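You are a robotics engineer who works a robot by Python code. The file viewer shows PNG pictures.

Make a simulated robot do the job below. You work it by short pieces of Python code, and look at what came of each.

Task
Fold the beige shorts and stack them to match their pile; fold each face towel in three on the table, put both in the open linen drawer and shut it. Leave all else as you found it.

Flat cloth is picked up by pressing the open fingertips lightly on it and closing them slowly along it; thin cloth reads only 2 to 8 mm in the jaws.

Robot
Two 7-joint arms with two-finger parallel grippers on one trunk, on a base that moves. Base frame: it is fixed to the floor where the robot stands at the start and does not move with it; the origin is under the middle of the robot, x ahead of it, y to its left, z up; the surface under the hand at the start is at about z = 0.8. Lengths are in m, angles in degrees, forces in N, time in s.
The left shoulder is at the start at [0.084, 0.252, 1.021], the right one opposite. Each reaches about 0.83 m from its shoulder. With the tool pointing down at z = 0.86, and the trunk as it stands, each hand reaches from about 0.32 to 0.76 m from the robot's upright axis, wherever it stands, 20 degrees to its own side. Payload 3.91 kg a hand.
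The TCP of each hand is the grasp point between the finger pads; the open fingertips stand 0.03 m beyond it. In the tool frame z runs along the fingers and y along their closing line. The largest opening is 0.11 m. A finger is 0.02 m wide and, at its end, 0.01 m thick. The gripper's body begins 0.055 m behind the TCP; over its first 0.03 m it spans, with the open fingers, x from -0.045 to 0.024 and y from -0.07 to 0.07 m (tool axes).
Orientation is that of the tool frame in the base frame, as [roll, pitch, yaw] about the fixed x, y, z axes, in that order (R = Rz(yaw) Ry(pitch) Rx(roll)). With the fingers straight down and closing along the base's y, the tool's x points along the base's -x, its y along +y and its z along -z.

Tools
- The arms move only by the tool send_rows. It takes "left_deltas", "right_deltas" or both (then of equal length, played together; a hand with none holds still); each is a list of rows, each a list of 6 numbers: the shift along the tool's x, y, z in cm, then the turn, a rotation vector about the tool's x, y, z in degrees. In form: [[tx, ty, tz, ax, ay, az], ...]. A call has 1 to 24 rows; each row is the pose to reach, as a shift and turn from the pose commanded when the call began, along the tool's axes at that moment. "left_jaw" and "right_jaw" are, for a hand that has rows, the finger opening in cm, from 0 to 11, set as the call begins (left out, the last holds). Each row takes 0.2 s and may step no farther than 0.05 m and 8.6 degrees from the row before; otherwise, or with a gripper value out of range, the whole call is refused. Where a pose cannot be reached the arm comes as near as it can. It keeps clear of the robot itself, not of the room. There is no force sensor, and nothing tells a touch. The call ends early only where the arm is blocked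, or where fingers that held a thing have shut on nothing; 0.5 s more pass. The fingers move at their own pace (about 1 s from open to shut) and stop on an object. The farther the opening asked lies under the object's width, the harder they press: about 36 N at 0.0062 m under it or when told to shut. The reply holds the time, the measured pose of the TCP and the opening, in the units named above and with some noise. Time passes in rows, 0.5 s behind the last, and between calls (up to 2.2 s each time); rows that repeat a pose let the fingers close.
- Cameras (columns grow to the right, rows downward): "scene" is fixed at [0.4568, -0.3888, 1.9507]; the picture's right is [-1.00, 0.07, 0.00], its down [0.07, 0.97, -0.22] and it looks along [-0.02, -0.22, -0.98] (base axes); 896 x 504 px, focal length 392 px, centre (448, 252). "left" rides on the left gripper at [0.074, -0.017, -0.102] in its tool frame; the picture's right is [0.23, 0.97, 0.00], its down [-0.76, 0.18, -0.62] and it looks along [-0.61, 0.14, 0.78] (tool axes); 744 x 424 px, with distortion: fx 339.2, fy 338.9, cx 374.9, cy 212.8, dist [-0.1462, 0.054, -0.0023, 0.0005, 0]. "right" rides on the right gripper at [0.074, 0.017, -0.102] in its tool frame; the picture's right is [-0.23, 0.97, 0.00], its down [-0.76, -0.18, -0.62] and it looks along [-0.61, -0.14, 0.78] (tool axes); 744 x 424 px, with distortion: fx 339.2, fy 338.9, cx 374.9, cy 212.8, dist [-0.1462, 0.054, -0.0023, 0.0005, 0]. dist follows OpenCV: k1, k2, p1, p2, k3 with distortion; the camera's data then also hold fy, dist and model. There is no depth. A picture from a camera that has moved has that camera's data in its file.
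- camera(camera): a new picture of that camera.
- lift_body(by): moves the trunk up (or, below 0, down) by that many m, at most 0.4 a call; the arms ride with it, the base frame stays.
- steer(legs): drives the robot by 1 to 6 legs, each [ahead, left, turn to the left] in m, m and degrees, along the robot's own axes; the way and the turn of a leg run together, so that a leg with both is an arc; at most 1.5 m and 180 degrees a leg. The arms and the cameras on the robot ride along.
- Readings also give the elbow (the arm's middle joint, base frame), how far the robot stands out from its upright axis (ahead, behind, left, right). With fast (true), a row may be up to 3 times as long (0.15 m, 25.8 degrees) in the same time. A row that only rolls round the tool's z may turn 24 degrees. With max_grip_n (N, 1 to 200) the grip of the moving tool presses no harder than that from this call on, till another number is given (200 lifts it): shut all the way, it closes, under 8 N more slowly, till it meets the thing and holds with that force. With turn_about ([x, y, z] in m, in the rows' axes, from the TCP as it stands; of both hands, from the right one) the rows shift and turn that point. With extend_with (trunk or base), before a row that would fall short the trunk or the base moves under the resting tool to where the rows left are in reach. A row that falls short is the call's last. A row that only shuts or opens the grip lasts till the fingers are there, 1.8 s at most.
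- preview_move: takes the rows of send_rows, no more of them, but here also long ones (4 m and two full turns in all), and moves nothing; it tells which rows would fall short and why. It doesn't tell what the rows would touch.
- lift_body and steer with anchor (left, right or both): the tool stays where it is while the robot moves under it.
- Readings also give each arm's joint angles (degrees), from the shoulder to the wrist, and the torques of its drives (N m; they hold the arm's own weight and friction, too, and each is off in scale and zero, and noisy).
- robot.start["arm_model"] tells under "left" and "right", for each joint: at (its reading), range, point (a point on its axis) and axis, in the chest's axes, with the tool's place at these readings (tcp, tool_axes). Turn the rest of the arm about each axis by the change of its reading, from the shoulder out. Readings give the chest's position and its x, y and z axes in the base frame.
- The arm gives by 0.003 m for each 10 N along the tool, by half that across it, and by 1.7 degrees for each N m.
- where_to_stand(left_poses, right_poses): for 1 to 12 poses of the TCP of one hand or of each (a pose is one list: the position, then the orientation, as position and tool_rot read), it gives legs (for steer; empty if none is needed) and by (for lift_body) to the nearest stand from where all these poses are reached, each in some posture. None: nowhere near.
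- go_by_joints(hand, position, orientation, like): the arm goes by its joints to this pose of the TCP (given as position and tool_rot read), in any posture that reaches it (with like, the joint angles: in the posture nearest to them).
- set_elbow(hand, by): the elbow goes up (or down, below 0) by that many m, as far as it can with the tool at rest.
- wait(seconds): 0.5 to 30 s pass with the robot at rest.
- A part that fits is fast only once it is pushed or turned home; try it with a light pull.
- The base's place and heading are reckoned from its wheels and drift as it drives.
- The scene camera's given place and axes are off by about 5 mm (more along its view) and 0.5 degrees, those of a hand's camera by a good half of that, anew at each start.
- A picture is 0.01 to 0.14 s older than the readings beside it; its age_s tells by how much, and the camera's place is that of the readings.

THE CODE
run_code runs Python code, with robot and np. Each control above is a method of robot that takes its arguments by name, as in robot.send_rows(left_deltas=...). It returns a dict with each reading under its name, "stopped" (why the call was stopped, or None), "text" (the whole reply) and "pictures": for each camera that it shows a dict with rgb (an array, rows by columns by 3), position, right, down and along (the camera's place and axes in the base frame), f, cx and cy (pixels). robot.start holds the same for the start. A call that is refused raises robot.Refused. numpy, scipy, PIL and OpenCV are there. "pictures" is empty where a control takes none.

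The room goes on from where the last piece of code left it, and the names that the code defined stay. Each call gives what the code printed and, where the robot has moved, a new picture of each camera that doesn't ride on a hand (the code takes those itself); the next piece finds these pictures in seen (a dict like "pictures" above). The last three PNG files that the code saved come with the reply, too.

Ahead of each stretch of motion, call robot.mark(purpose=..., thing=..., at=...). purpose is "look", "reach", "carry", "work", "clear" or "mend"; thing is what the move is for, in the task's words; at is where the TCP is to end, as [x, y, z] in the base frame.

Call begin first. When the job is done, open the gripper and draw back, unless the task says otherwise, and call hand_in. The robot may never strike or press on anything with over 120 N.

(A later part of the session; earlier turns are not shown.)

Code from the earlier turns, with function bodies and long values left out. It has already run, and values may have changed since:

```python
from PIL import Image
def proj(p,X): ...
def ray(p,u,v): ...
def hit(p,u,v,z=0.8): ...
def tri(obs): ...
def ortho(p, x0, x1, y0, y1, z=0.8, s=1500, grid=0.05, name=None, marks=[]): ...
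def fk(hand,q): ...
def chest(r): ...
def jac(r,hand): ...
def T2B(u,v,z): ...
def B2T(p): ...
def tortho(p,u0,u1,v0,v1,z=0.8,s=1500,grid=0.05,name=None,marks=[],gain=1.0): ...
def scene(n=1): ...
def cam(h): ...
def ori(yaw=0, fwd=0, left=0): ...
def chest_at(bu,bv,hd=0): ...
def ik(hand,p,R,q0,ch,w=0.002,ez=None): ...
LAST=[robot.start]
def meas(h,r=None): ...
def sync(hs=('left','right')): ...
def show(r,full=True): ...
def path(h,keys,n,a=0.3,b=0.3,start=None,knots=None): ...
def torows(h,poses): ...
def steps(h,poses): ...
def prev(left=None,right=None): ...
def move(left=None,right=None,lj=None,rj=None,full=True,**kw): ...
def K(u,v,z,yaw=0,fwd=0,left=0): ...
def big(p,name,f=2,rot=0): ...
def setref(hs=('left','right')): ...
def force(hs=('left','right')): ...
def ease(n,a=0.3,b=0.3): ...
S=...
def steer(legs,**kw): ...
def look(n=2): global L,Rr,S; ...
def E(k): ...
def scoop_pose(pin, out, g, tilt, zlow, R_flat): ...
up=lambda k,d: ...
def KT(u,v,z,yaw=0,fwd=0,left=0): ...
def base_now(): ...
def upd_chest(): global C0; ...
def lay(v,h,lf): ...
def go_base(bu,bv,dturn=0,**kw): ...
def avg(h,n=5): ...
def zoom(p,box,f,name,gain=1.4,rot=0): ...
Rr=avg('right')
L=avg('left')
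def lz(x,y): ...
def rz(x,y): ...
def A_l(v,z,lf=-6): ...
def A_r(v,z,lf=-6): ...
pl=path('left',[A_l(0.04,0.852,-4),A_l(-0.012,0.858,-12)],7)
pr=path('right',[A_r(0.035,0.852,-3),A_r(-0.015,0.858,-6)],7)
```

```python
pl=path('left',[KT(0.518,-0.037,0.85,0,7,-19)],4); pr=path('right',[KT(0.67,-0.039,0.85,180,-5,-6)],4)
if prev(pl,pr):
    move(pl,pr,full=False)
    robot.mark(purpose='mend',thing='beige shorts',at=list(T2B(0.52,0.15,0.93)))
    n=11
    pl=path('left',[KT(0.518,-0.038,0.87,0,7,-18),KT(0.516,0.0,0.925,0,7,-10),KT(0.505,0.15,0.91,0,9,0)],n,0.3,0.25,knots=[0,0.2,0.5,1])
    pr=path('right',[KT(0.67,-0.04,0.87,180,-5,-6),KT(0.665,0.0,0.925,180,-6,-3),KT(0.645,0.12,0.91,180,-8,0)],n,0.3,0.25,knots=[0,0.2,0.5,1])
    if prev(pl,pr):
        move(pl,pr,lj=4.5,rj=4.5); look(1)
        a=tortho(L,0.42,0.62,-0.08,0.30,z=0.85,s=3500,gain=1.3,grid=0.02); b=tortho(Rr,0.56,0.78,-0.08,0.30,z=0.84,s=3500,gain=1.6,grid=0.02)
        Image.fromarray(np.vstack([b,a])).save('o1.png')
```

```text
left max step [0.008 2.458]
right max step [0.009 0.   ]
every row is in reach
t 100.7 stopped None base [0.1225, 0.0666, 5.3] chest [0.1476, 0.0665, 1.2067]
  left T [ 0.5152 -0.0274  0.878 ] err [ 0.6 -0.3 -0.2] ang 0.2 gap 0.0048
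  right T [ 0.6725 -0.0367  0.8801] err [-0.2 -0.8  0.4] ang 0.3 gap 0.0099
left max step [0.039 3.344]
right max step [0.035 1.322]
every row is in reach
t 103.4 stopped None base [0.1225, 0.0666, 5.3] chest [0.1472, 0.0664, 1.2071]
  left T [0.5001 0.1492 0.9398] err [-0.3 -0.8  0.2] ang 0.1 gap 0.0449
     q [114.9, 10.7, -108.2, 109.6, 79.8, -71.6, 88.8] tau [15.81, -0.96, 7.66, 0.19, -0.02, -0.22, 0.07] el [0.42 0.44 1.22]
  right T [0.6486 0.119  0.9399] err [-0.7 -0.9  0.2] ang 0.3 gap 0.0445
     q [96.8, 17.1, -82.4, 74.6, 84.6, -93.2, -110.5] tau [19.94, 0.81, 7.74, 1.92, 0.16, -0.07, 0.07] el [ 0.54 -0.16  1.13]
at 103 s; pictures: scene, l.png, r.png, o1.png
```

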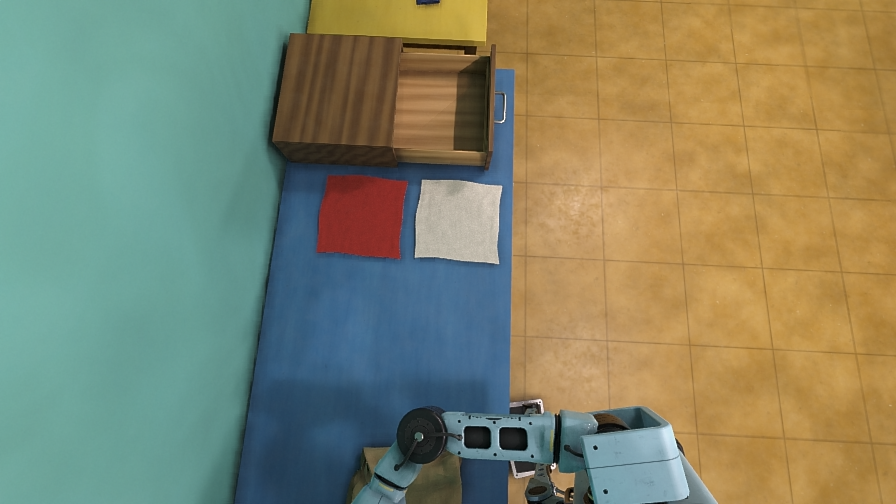

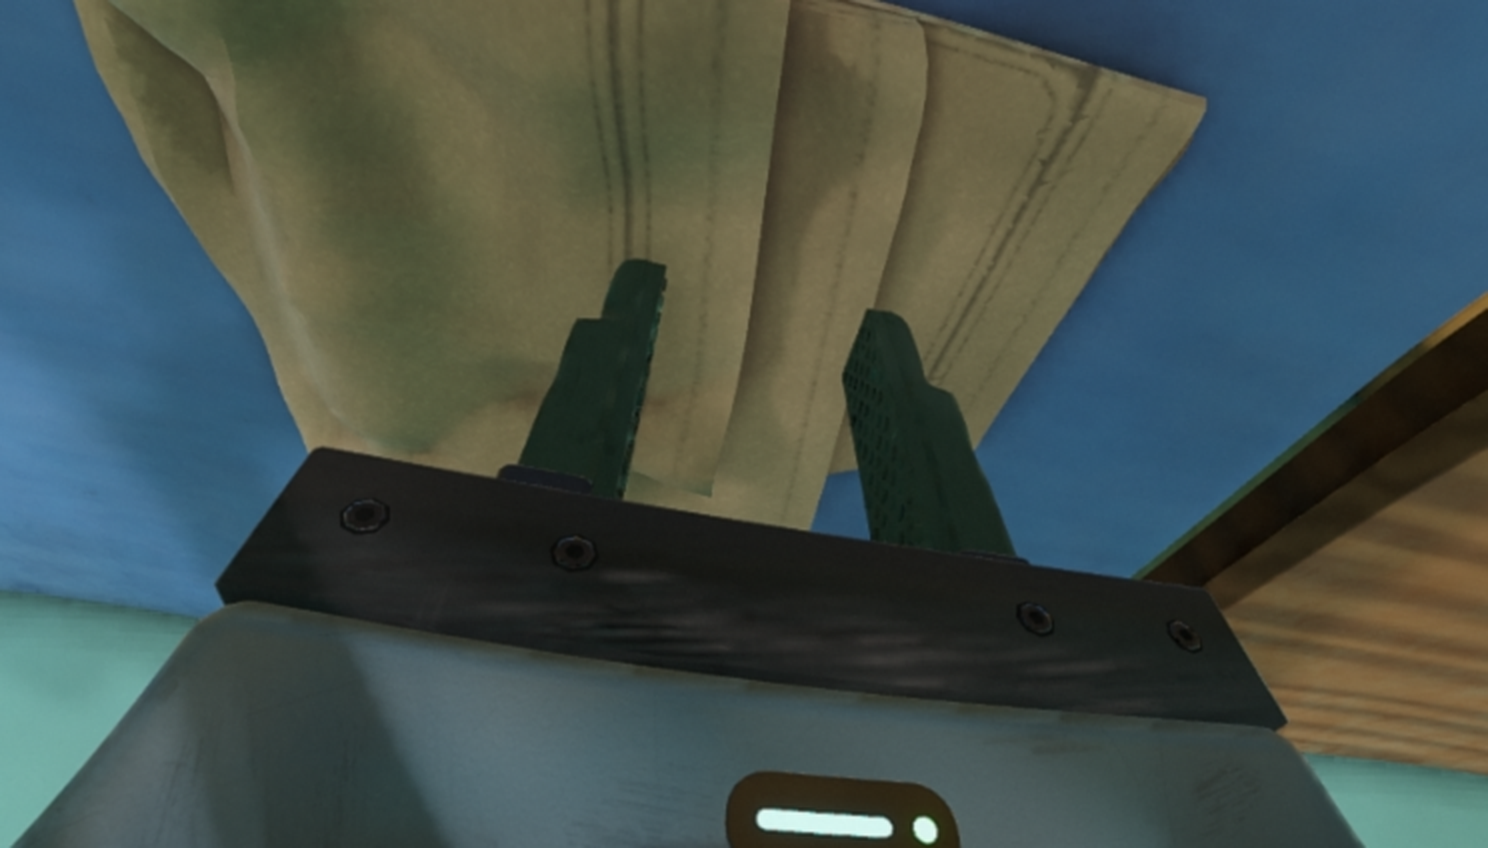

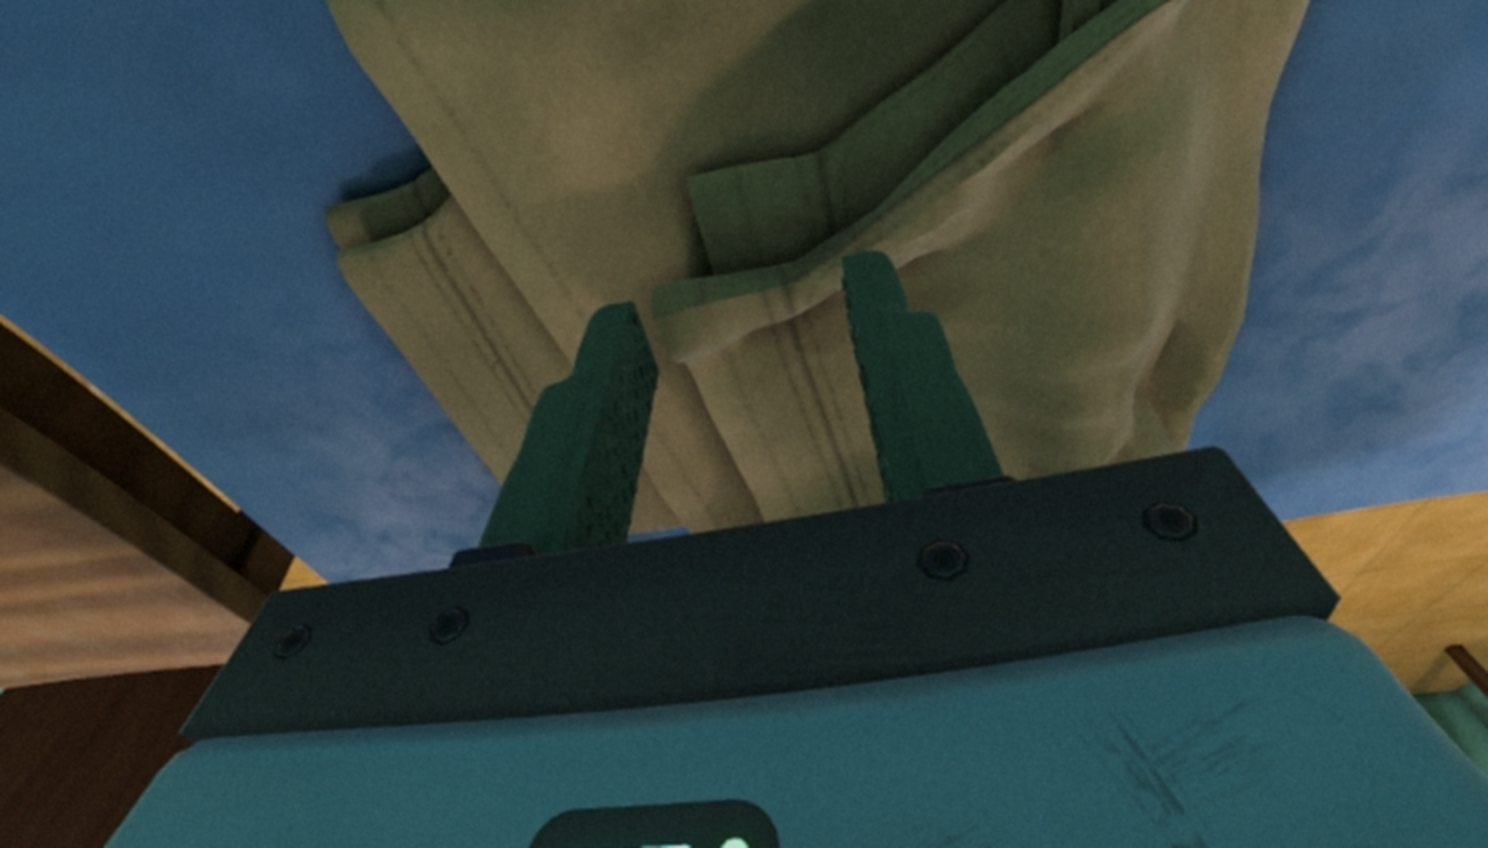

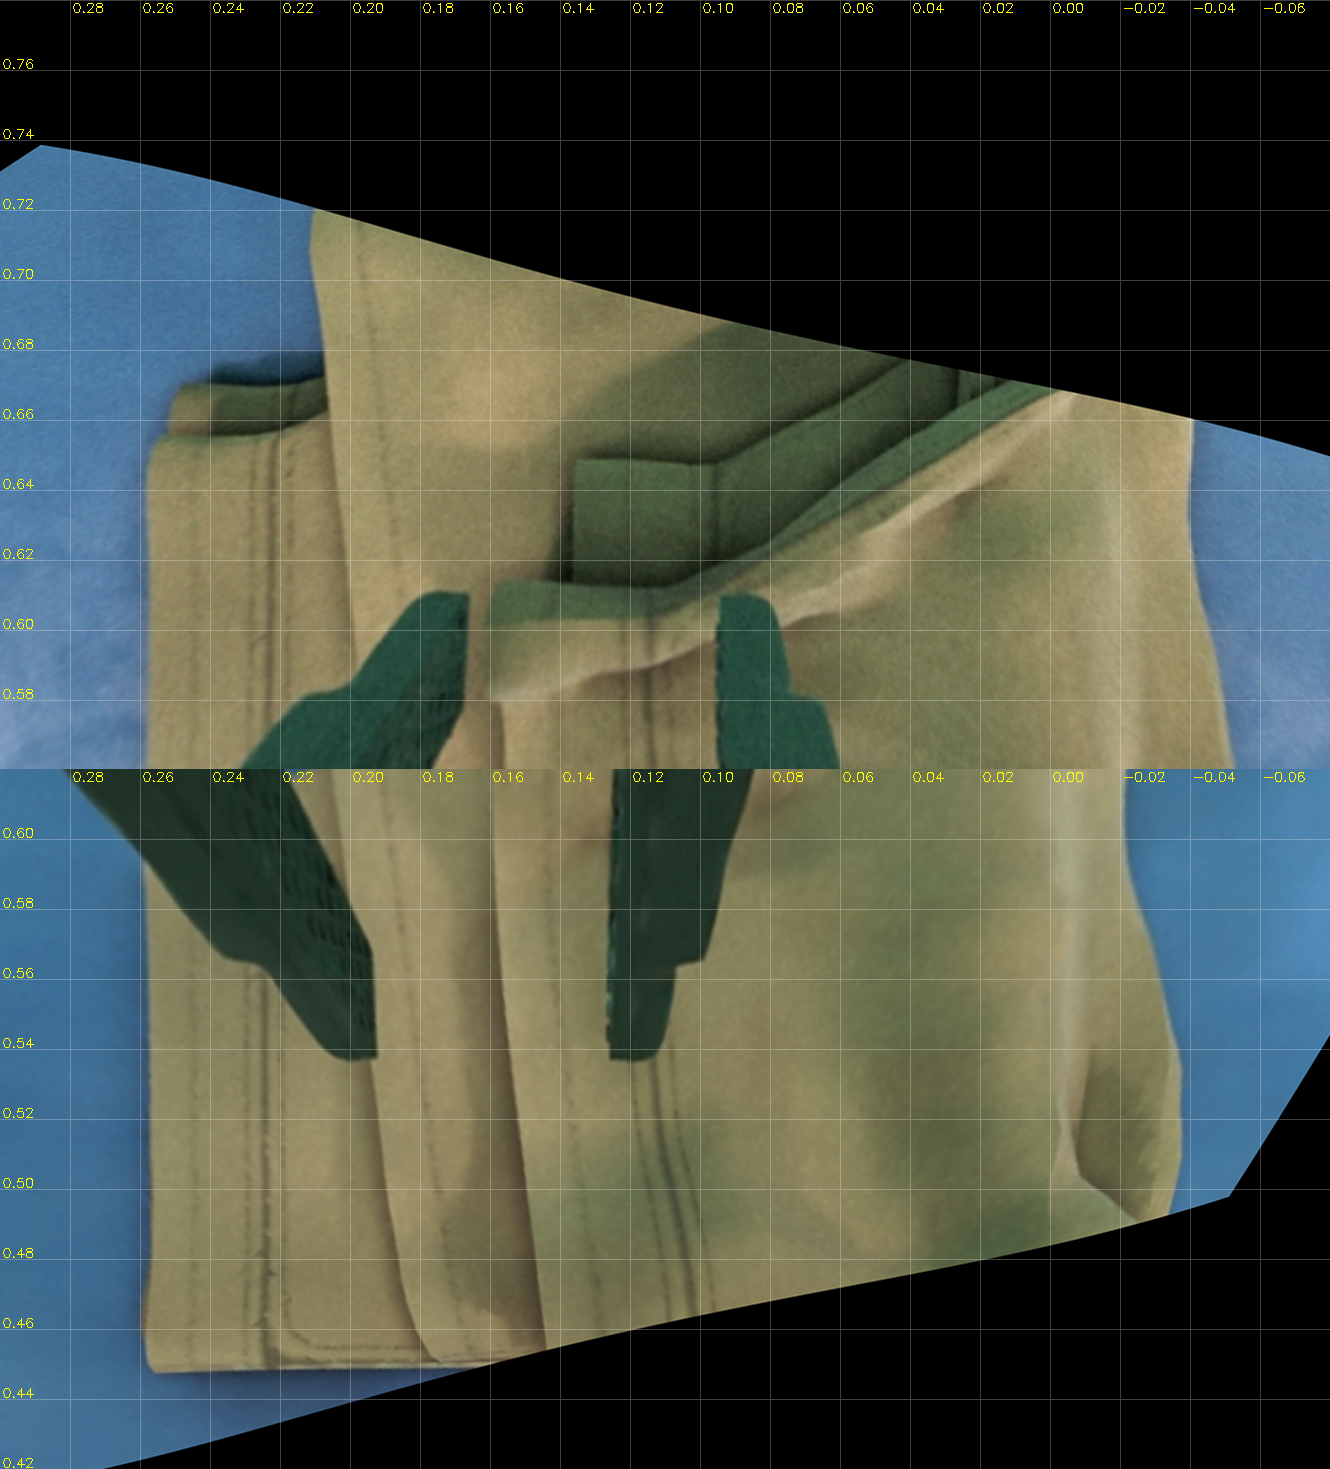

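```python
look(3)
print(base_now())
```

```text
(array([0.1132, 0.0814]), 5.3)
at 103 s; pictures: l.png, r.png
```

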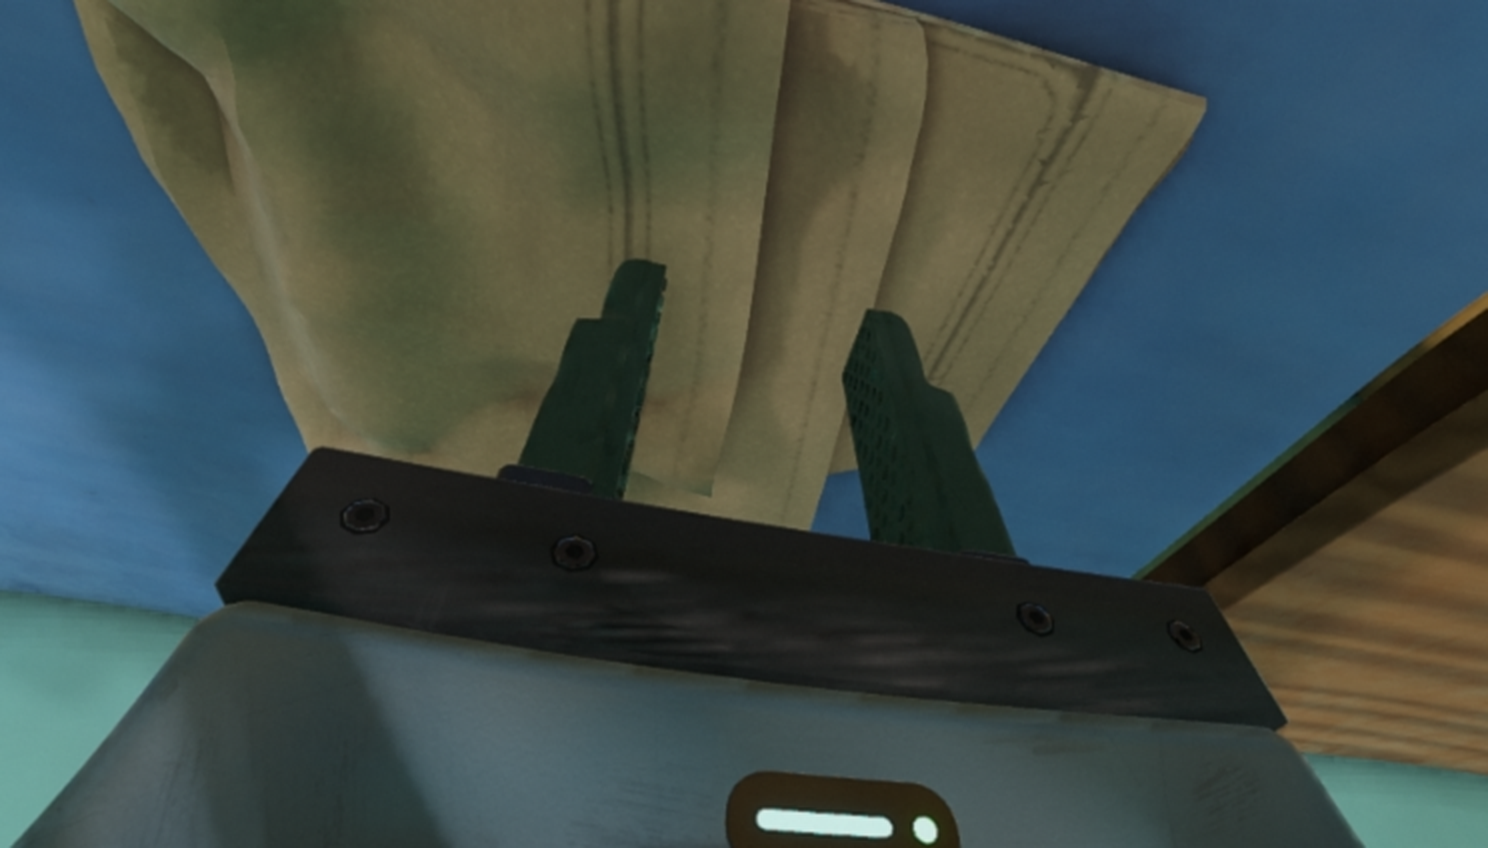

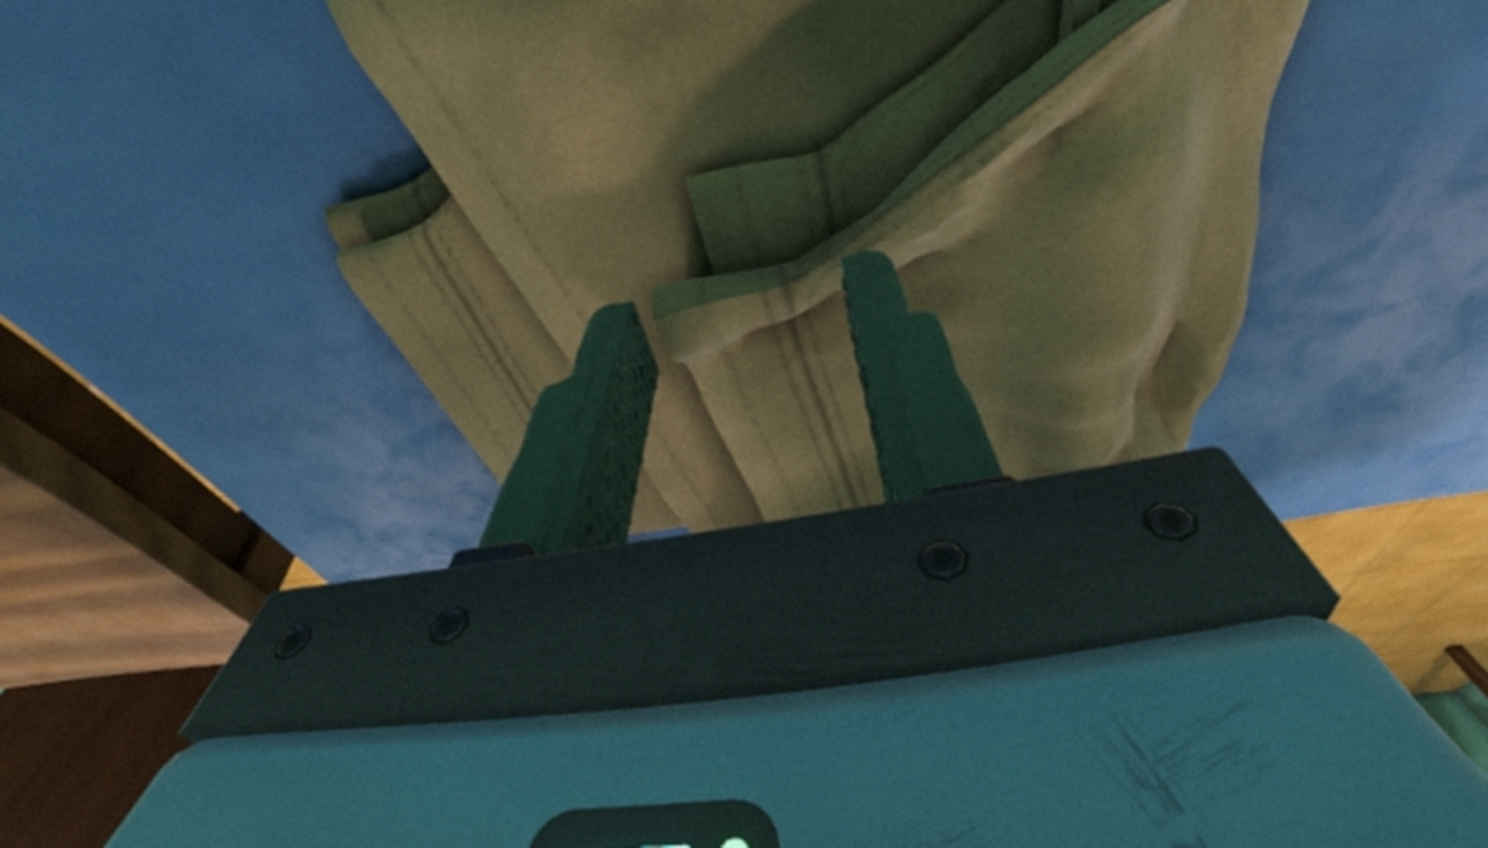

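```python
tortho(L,0.40,0.80,-0.10,0.32,z=0.848,s=2200,grid=0.05,gain=1.5,name='ol.png')
tortho(Rr,0.40,0.80,-0.10,0.32,z=0.84,s=2200,grid=0.05,gain=1.7,name='or.png')
big(S,'s.png')
```

```text
at 103 s; pictures: ol.png, or.png, s.png
```

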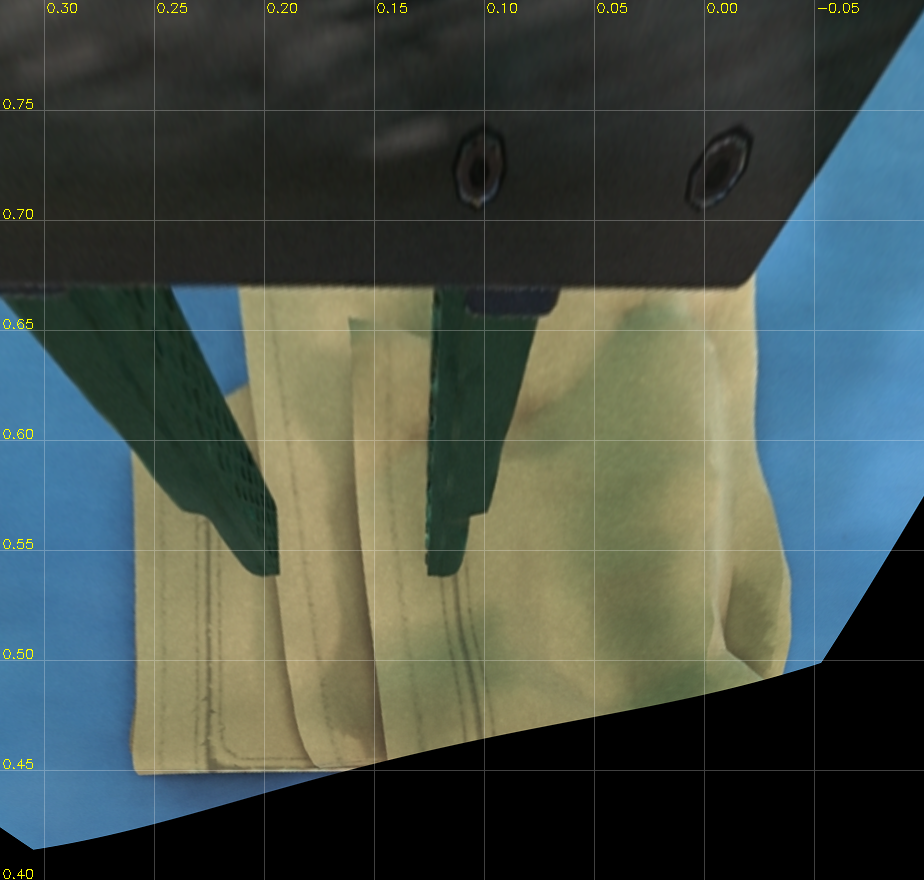

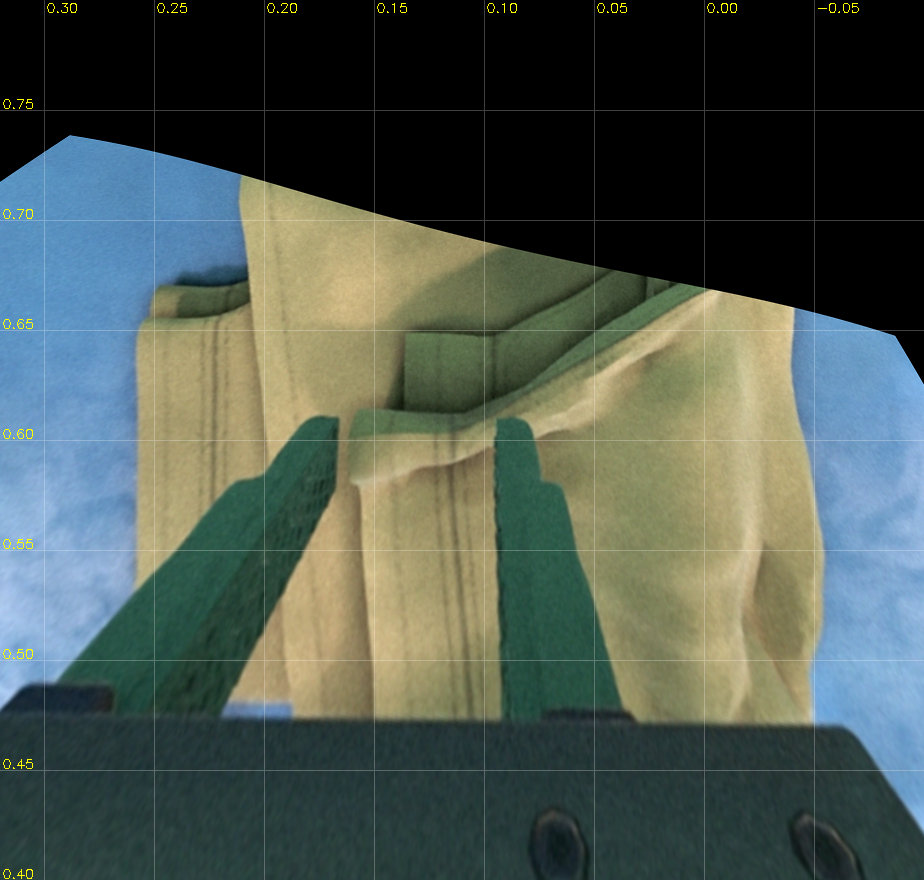

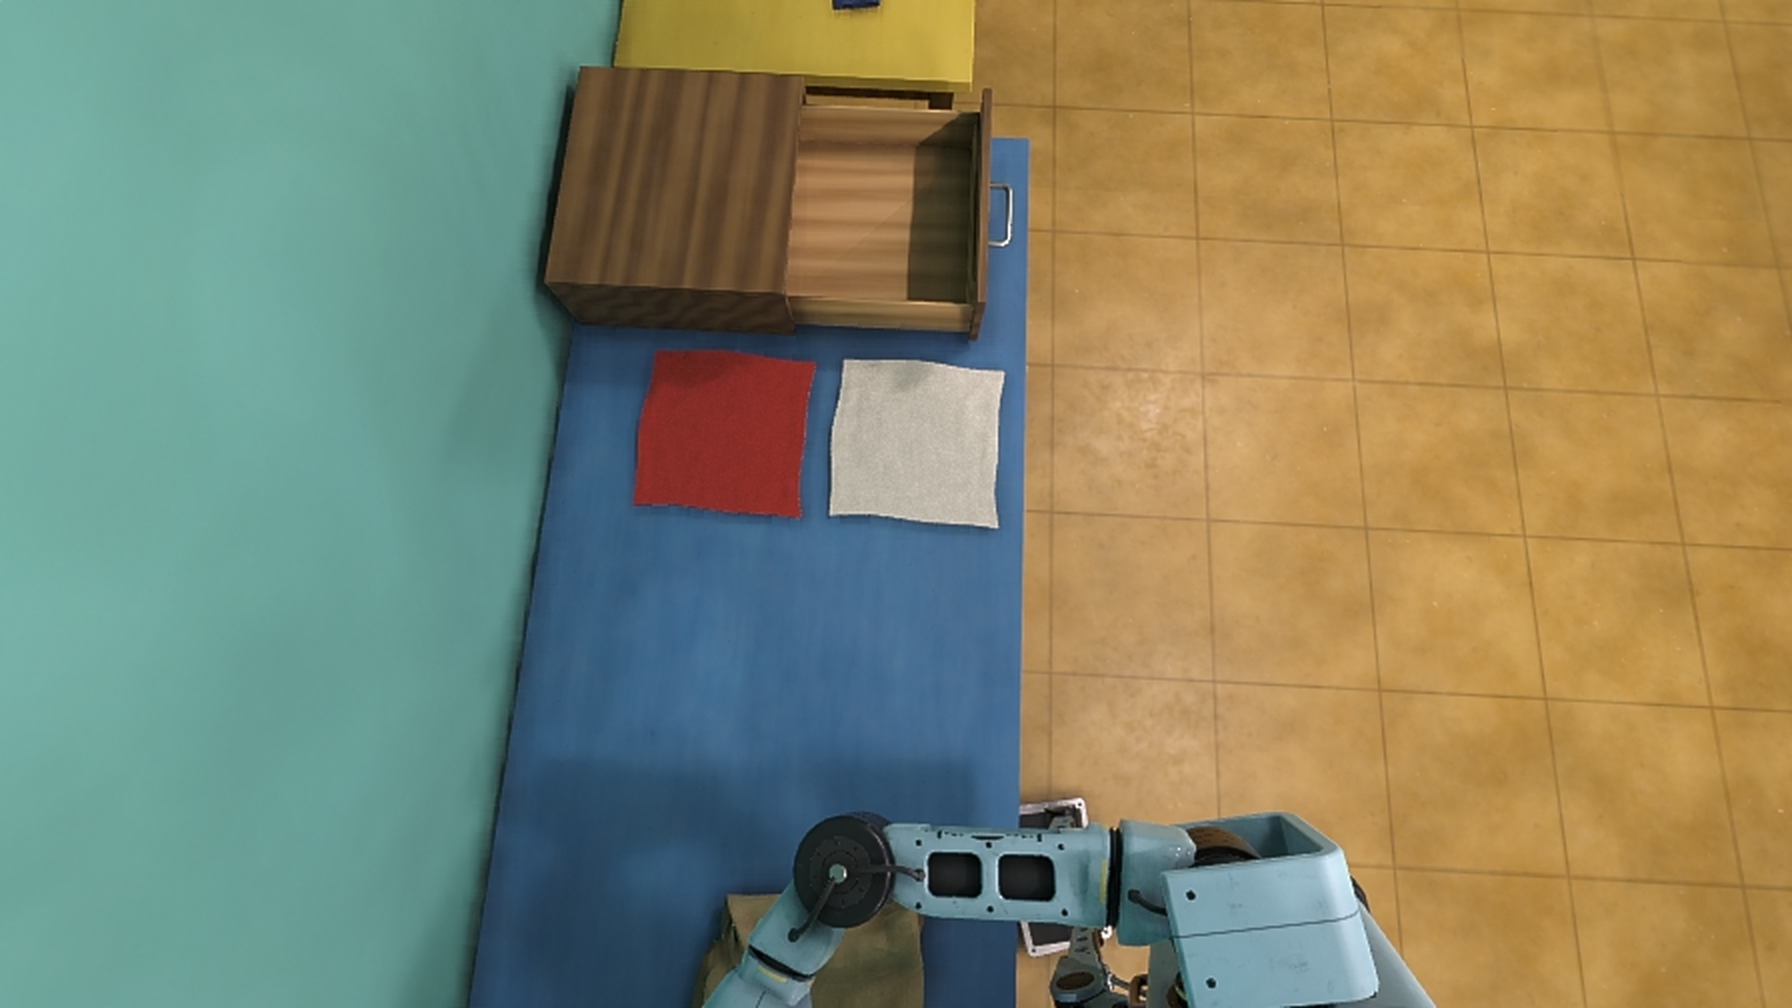

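```python
kl=KT(0.515,0.118,0.846,0,8); kr=KT(0.643,0.107,0.846,180,-9)
pl=path('left',[KT(0.513,0.120,0.875,0,8),kl],7); pr=path('right',[KT(0.648,0.108,0.875,180,-9),kr],7)
prev(pl,pr)
pl2=pl+path('left',[KT(0.518,0.14,0.885,0,8),KT(0.522,0.21,0.885,0,8),KT(0.522,0.228,0.846,0,8),KT(0.522,0.25,0.846,0,8)],14,start=kl)
pr2=pr+path('right',[KT(0.645,0.14,0.885,180,-9),KT(0.647,0.21,0.885,180,-9),KT(0.647,0.229,0.842,180,-9),KT(0.647,0.25,0.842,180,-9)],14,start=kr)
prev(pl2,pr2)
print(LAST[0]['right_joint angles'] if 'right_joint angles' in LAST[0] else LAST[0].keys())
```

```text
left max step [0.016 0.33 ]
right max step [0.014 0.363]
every row is in reach
left max step [0.024 0.33 ]
right max step [0.026 0.363]
every row is in reach
[96.8, 17.1, -82.4, 74.6, 84.6, -93.2, -110.5]
at 103 s; pictures: scene
```

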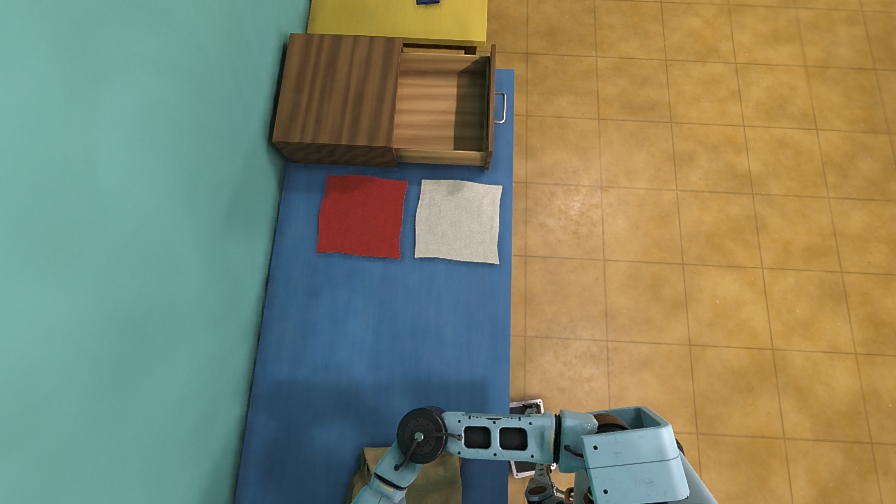

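```python
robot.mark(purpose='reach',thing='waistband of the beige shorts',at=list(kl[0]))
r=move(pl,pr,lj=3.6,rj=3.6)
setref()
L=cam('left');Rr=cam('right');big(L,'l.png');big(Rr,'r.png')
```

```text
t 105.1 stopped None base [0.1225, 0.0666, 5.3] chest [0.1469, 0.0665, 1.2075]
  left T [0.511  0.1171 0.8755] err [ 0.  -0.9 -0.2] ang 0.1 gap 0.0357
     q [107.5, 3.4, -112.0, 99.1, 75.9, -68.1, 87.9] tau [15.38, -0.84, 7.77, 0.64, -0.19, -0.05, -0.04] el [0.43 0.4  1.18]
  right T [0.6478 0.1064 0.8756] err [ 0.  -0.6 -0. ] ang 0.4 gap 0.0357
     q [91.0, 17.5, -84.2, 71.7, 81.3, -88.3, -113.8] tau [19.18, -0.01, 7.41, 1.92, 0.12, -0.05, 0.16] el [ 0.53 -0.16  1.1 ]
at 105 s; pictures: scene, l.png, r.png
```

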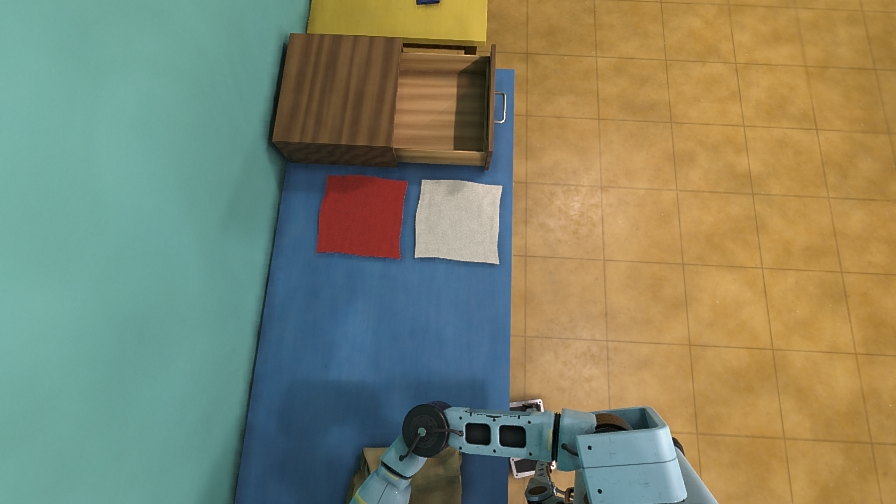

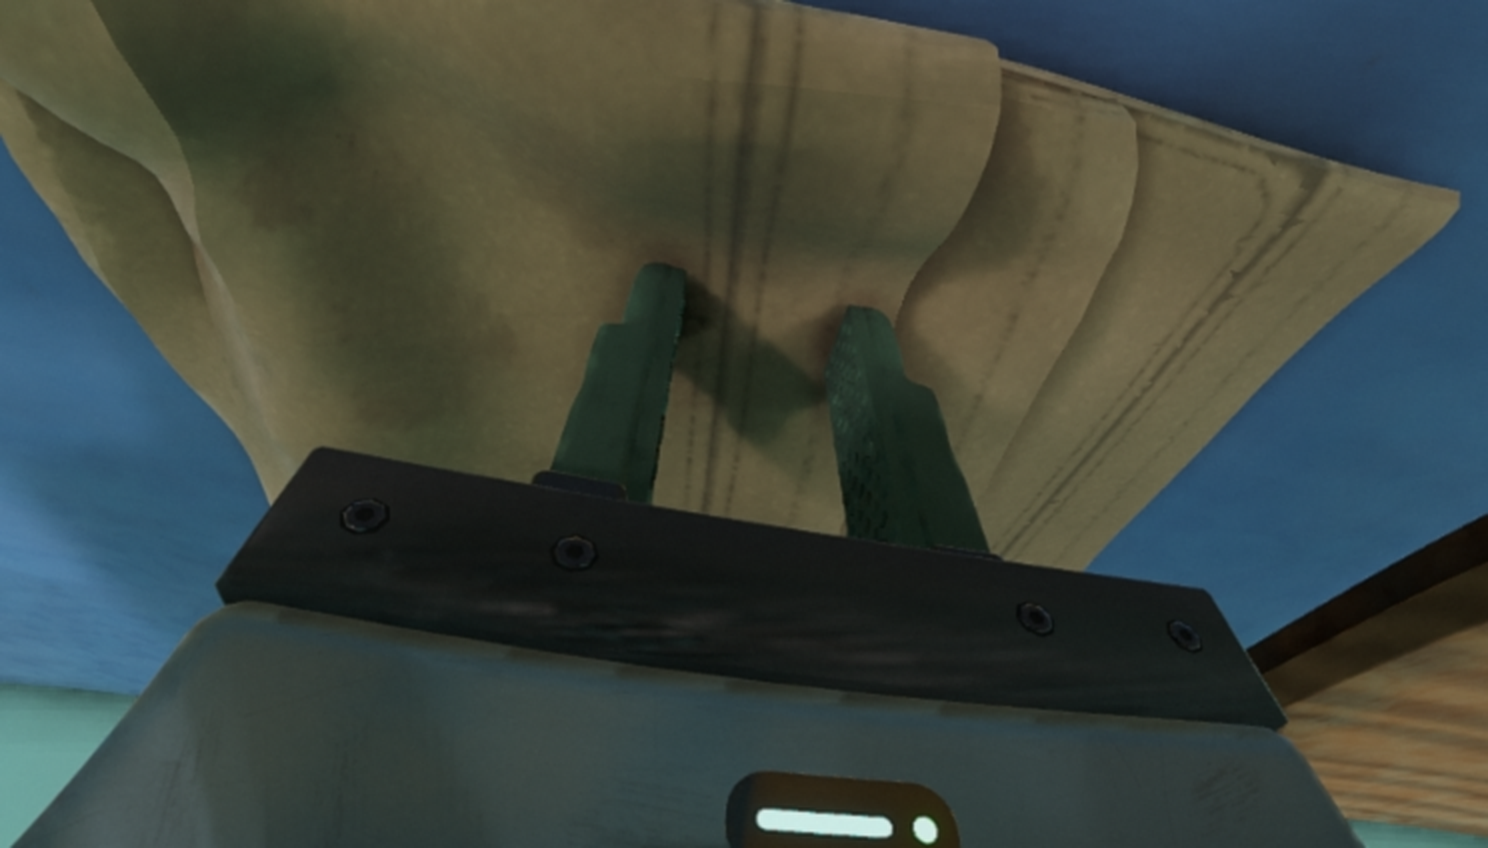

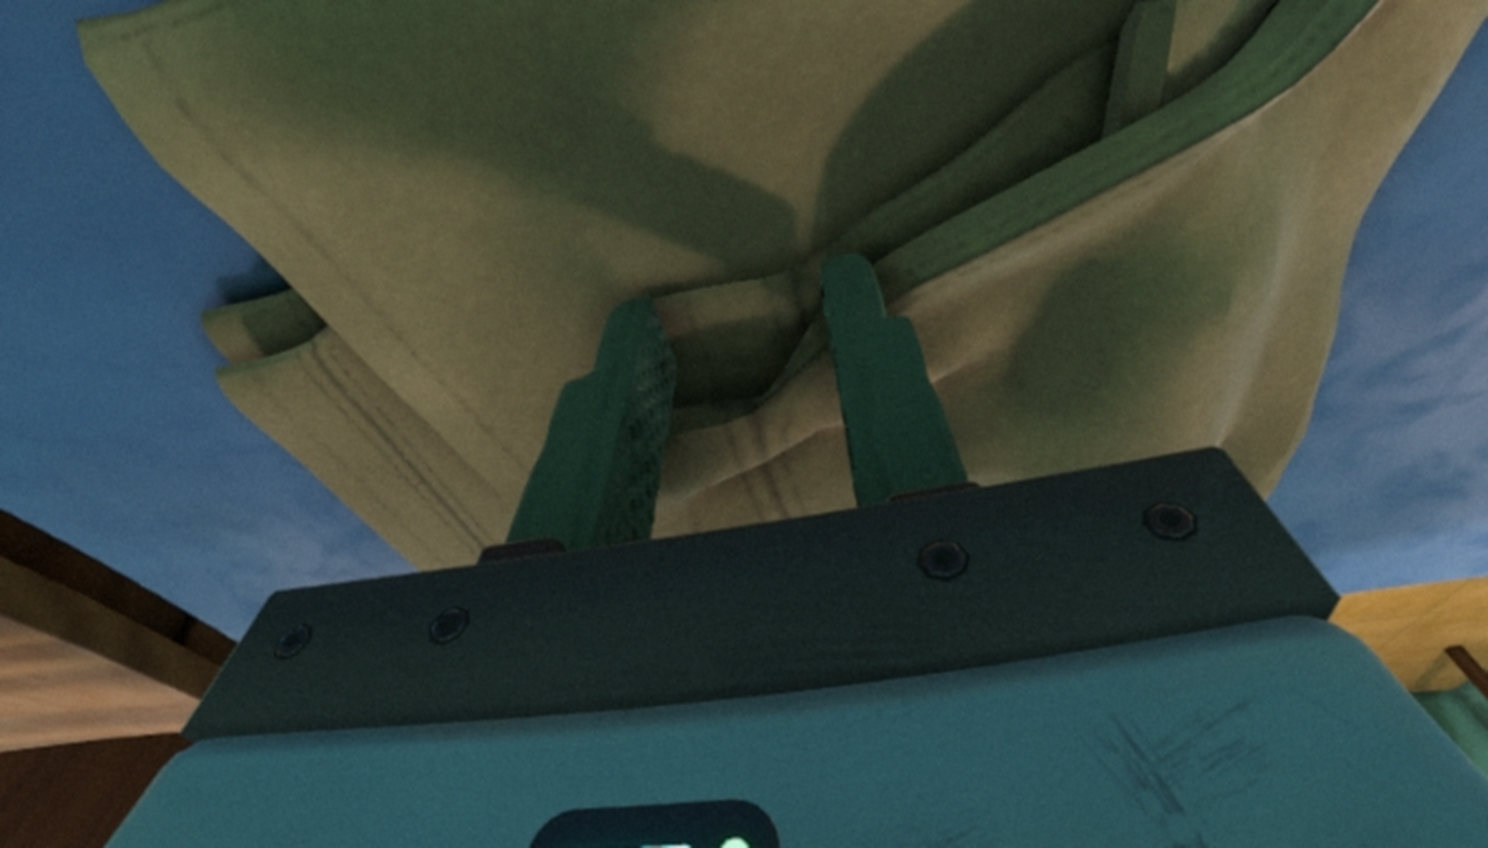

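```python
kl=KT(0.515,0.118,0.838,0,8); kr=KT(0.641,0.106,0.837,180,-9)
r=move(path('left',[kl],2),path('right',[kr],2)); force()
L=cam('left');Rr=cam('right');big(L,'l.png');big(Rr,'r.png')
```

```text
t 105.8 stopped None base [0.1225, 0.0666, 5.3] chest [0.1468, 0.0666, 1.2076]
  left T [0.511  0.1177 0.8682] err [ 0.1 -0.3  0.5] ang 0.1 gap 0.0357
     q [106.7, 3.2, -112.5, 98.6, 75.1, -67.7, 88.0] tau [14.8, -1.86, 7.24, 0.69, 0.0, -0.04, 0.05] el [0.43 0.4  1.17]
  right T [0.6456 0.1057 0.868 ] err [-0.1 -0.3  1.4] ang 0.4 gap 0.0357
     q [90.2, 17.6, -84.4, 71.8, 80.7, -87.6, -113.8] tau [18.13, 1.01, 6.58, 2.16, 0.12, -0.12, 0.14] el [ 0.53 -0.16  1.1 ]
force on tool {'left': array([0.8, 0.6, 1.3]), 'right': array([0.4, 1. , 1.8])}
at 106 s; pictures: scene, l.png, r.png
```

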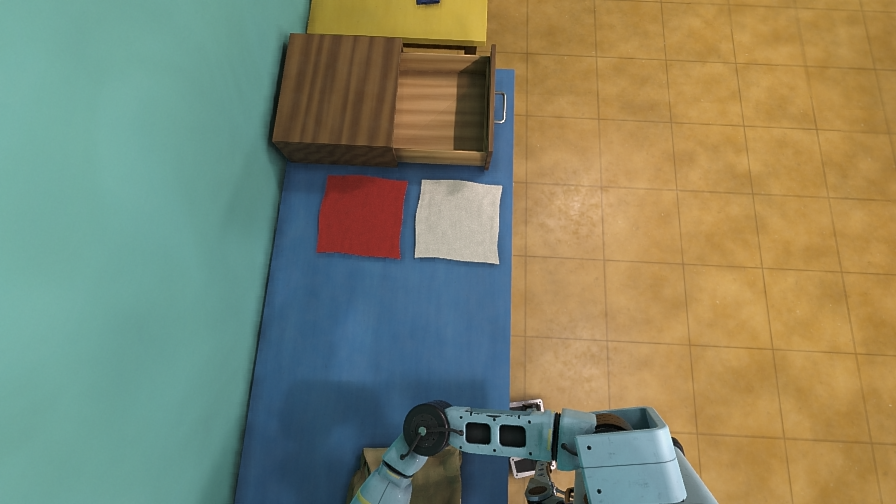

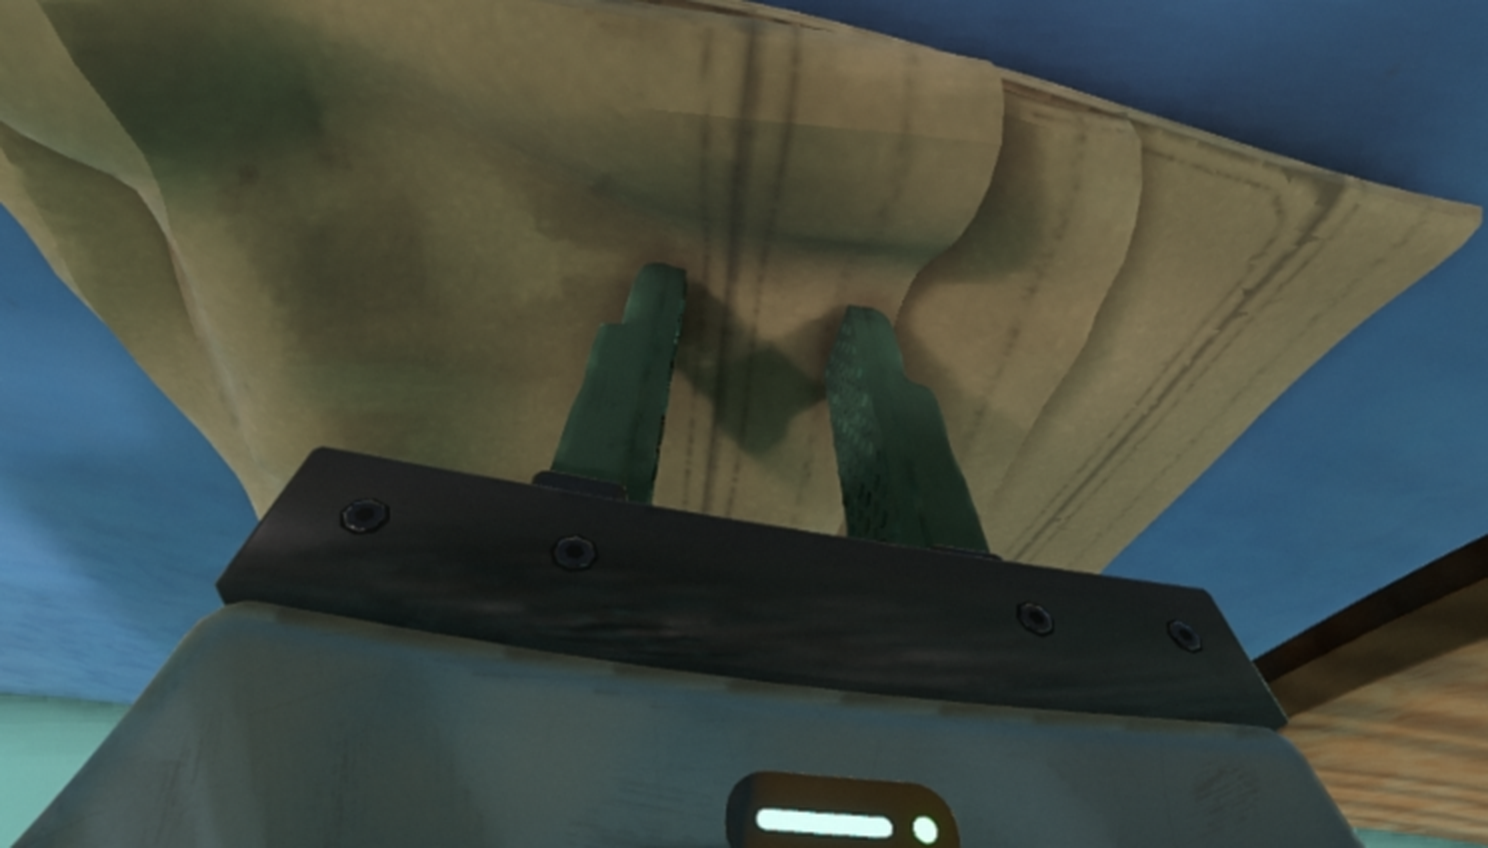

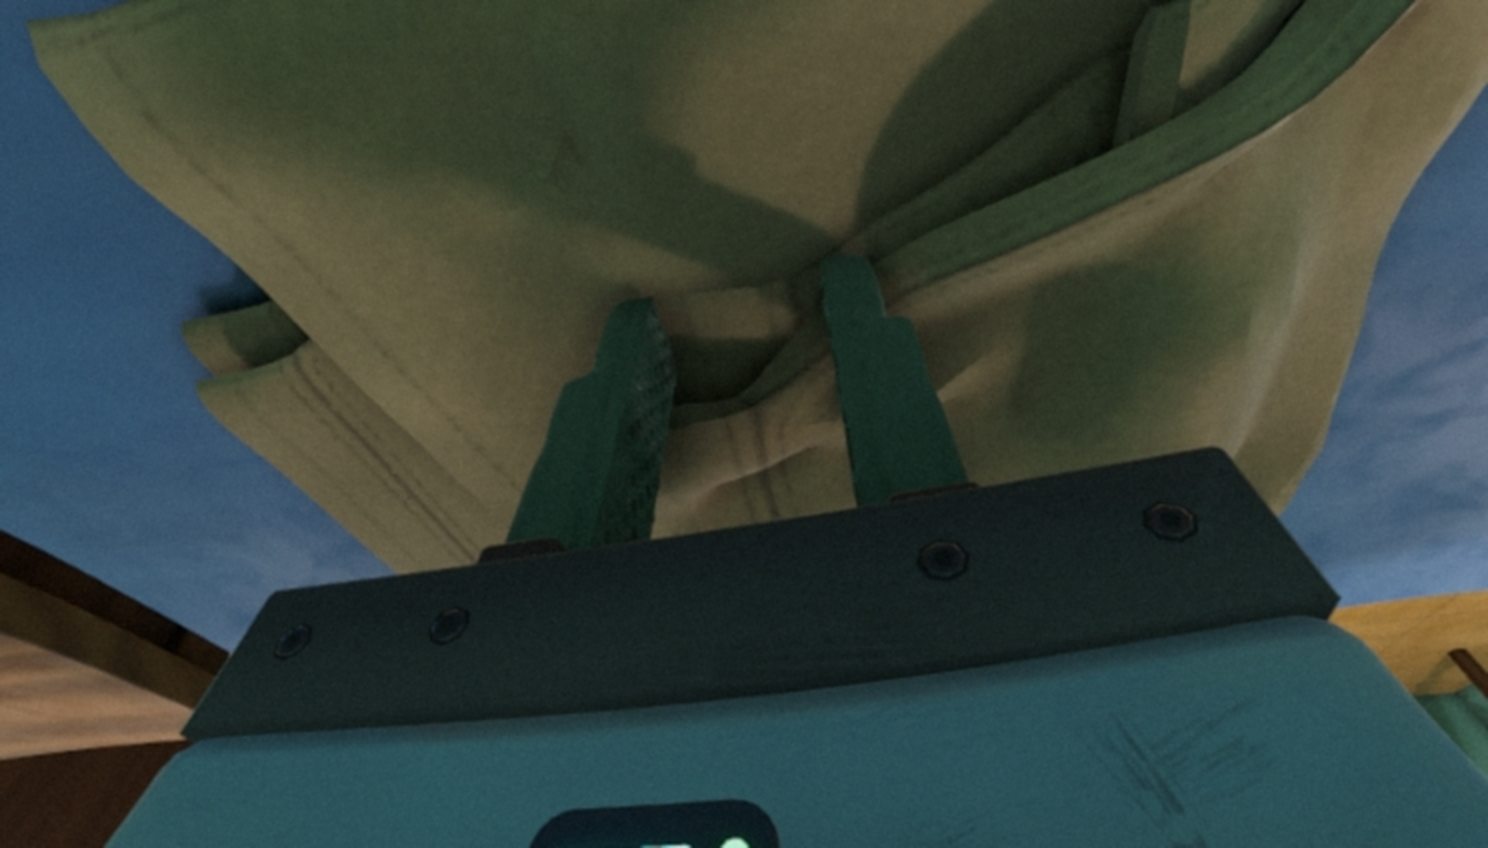

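```python
robot.mark(purpose='work',thing='waistband of the beige shorts',at=list(kl[0]))
kl=KT(0.515,0.118,0.836,0,8); kr=KT(0.641,0.106,0.8375,180,-9)
r=move([kl,kl],[kr,kr],lj=1.7,rj=1.7); force()
L=cam('left');Rr=cam('right');big(L,'l.png');big(Rr,'r.png')
```

```text
t 106.9 stopped None base [0.1225, 0.0666, 5.3] chest [0.1468, 0.0665, 1.2075]
  left T [0.5106 0.1174 0.8665] err [-0.3 -0.5  0.8] ang 0.1 gap 0.0167
     q [106.5, 3.2, -112.6, 98.5, 74.8, -67.6, 88.1] tau [14.95, -1.3, 7.41, 1.29, 0.0, -0.08, -0.08] el [0.43 0.4  1.17]
  right T [0.6455 0.1054 0.8679] err [-0.3 -0.5  0.8] ang 0.1 gap 0.0153
     q [90.2, 17.5, -84.3, 71.5, 80.9, -87.8, -114.3] tau [19.24, 0.66, 6.87, 2.35, 0.21, -0.16, 0.13] el [ 0.53 -0.16  1.1 ]
force on tool {'left': array([1.4, 0. , 0.2]), 'right': array([ 0.6,  0.9, -0.2])}
at 107 s; pictures: scene, l.png, r.png
```

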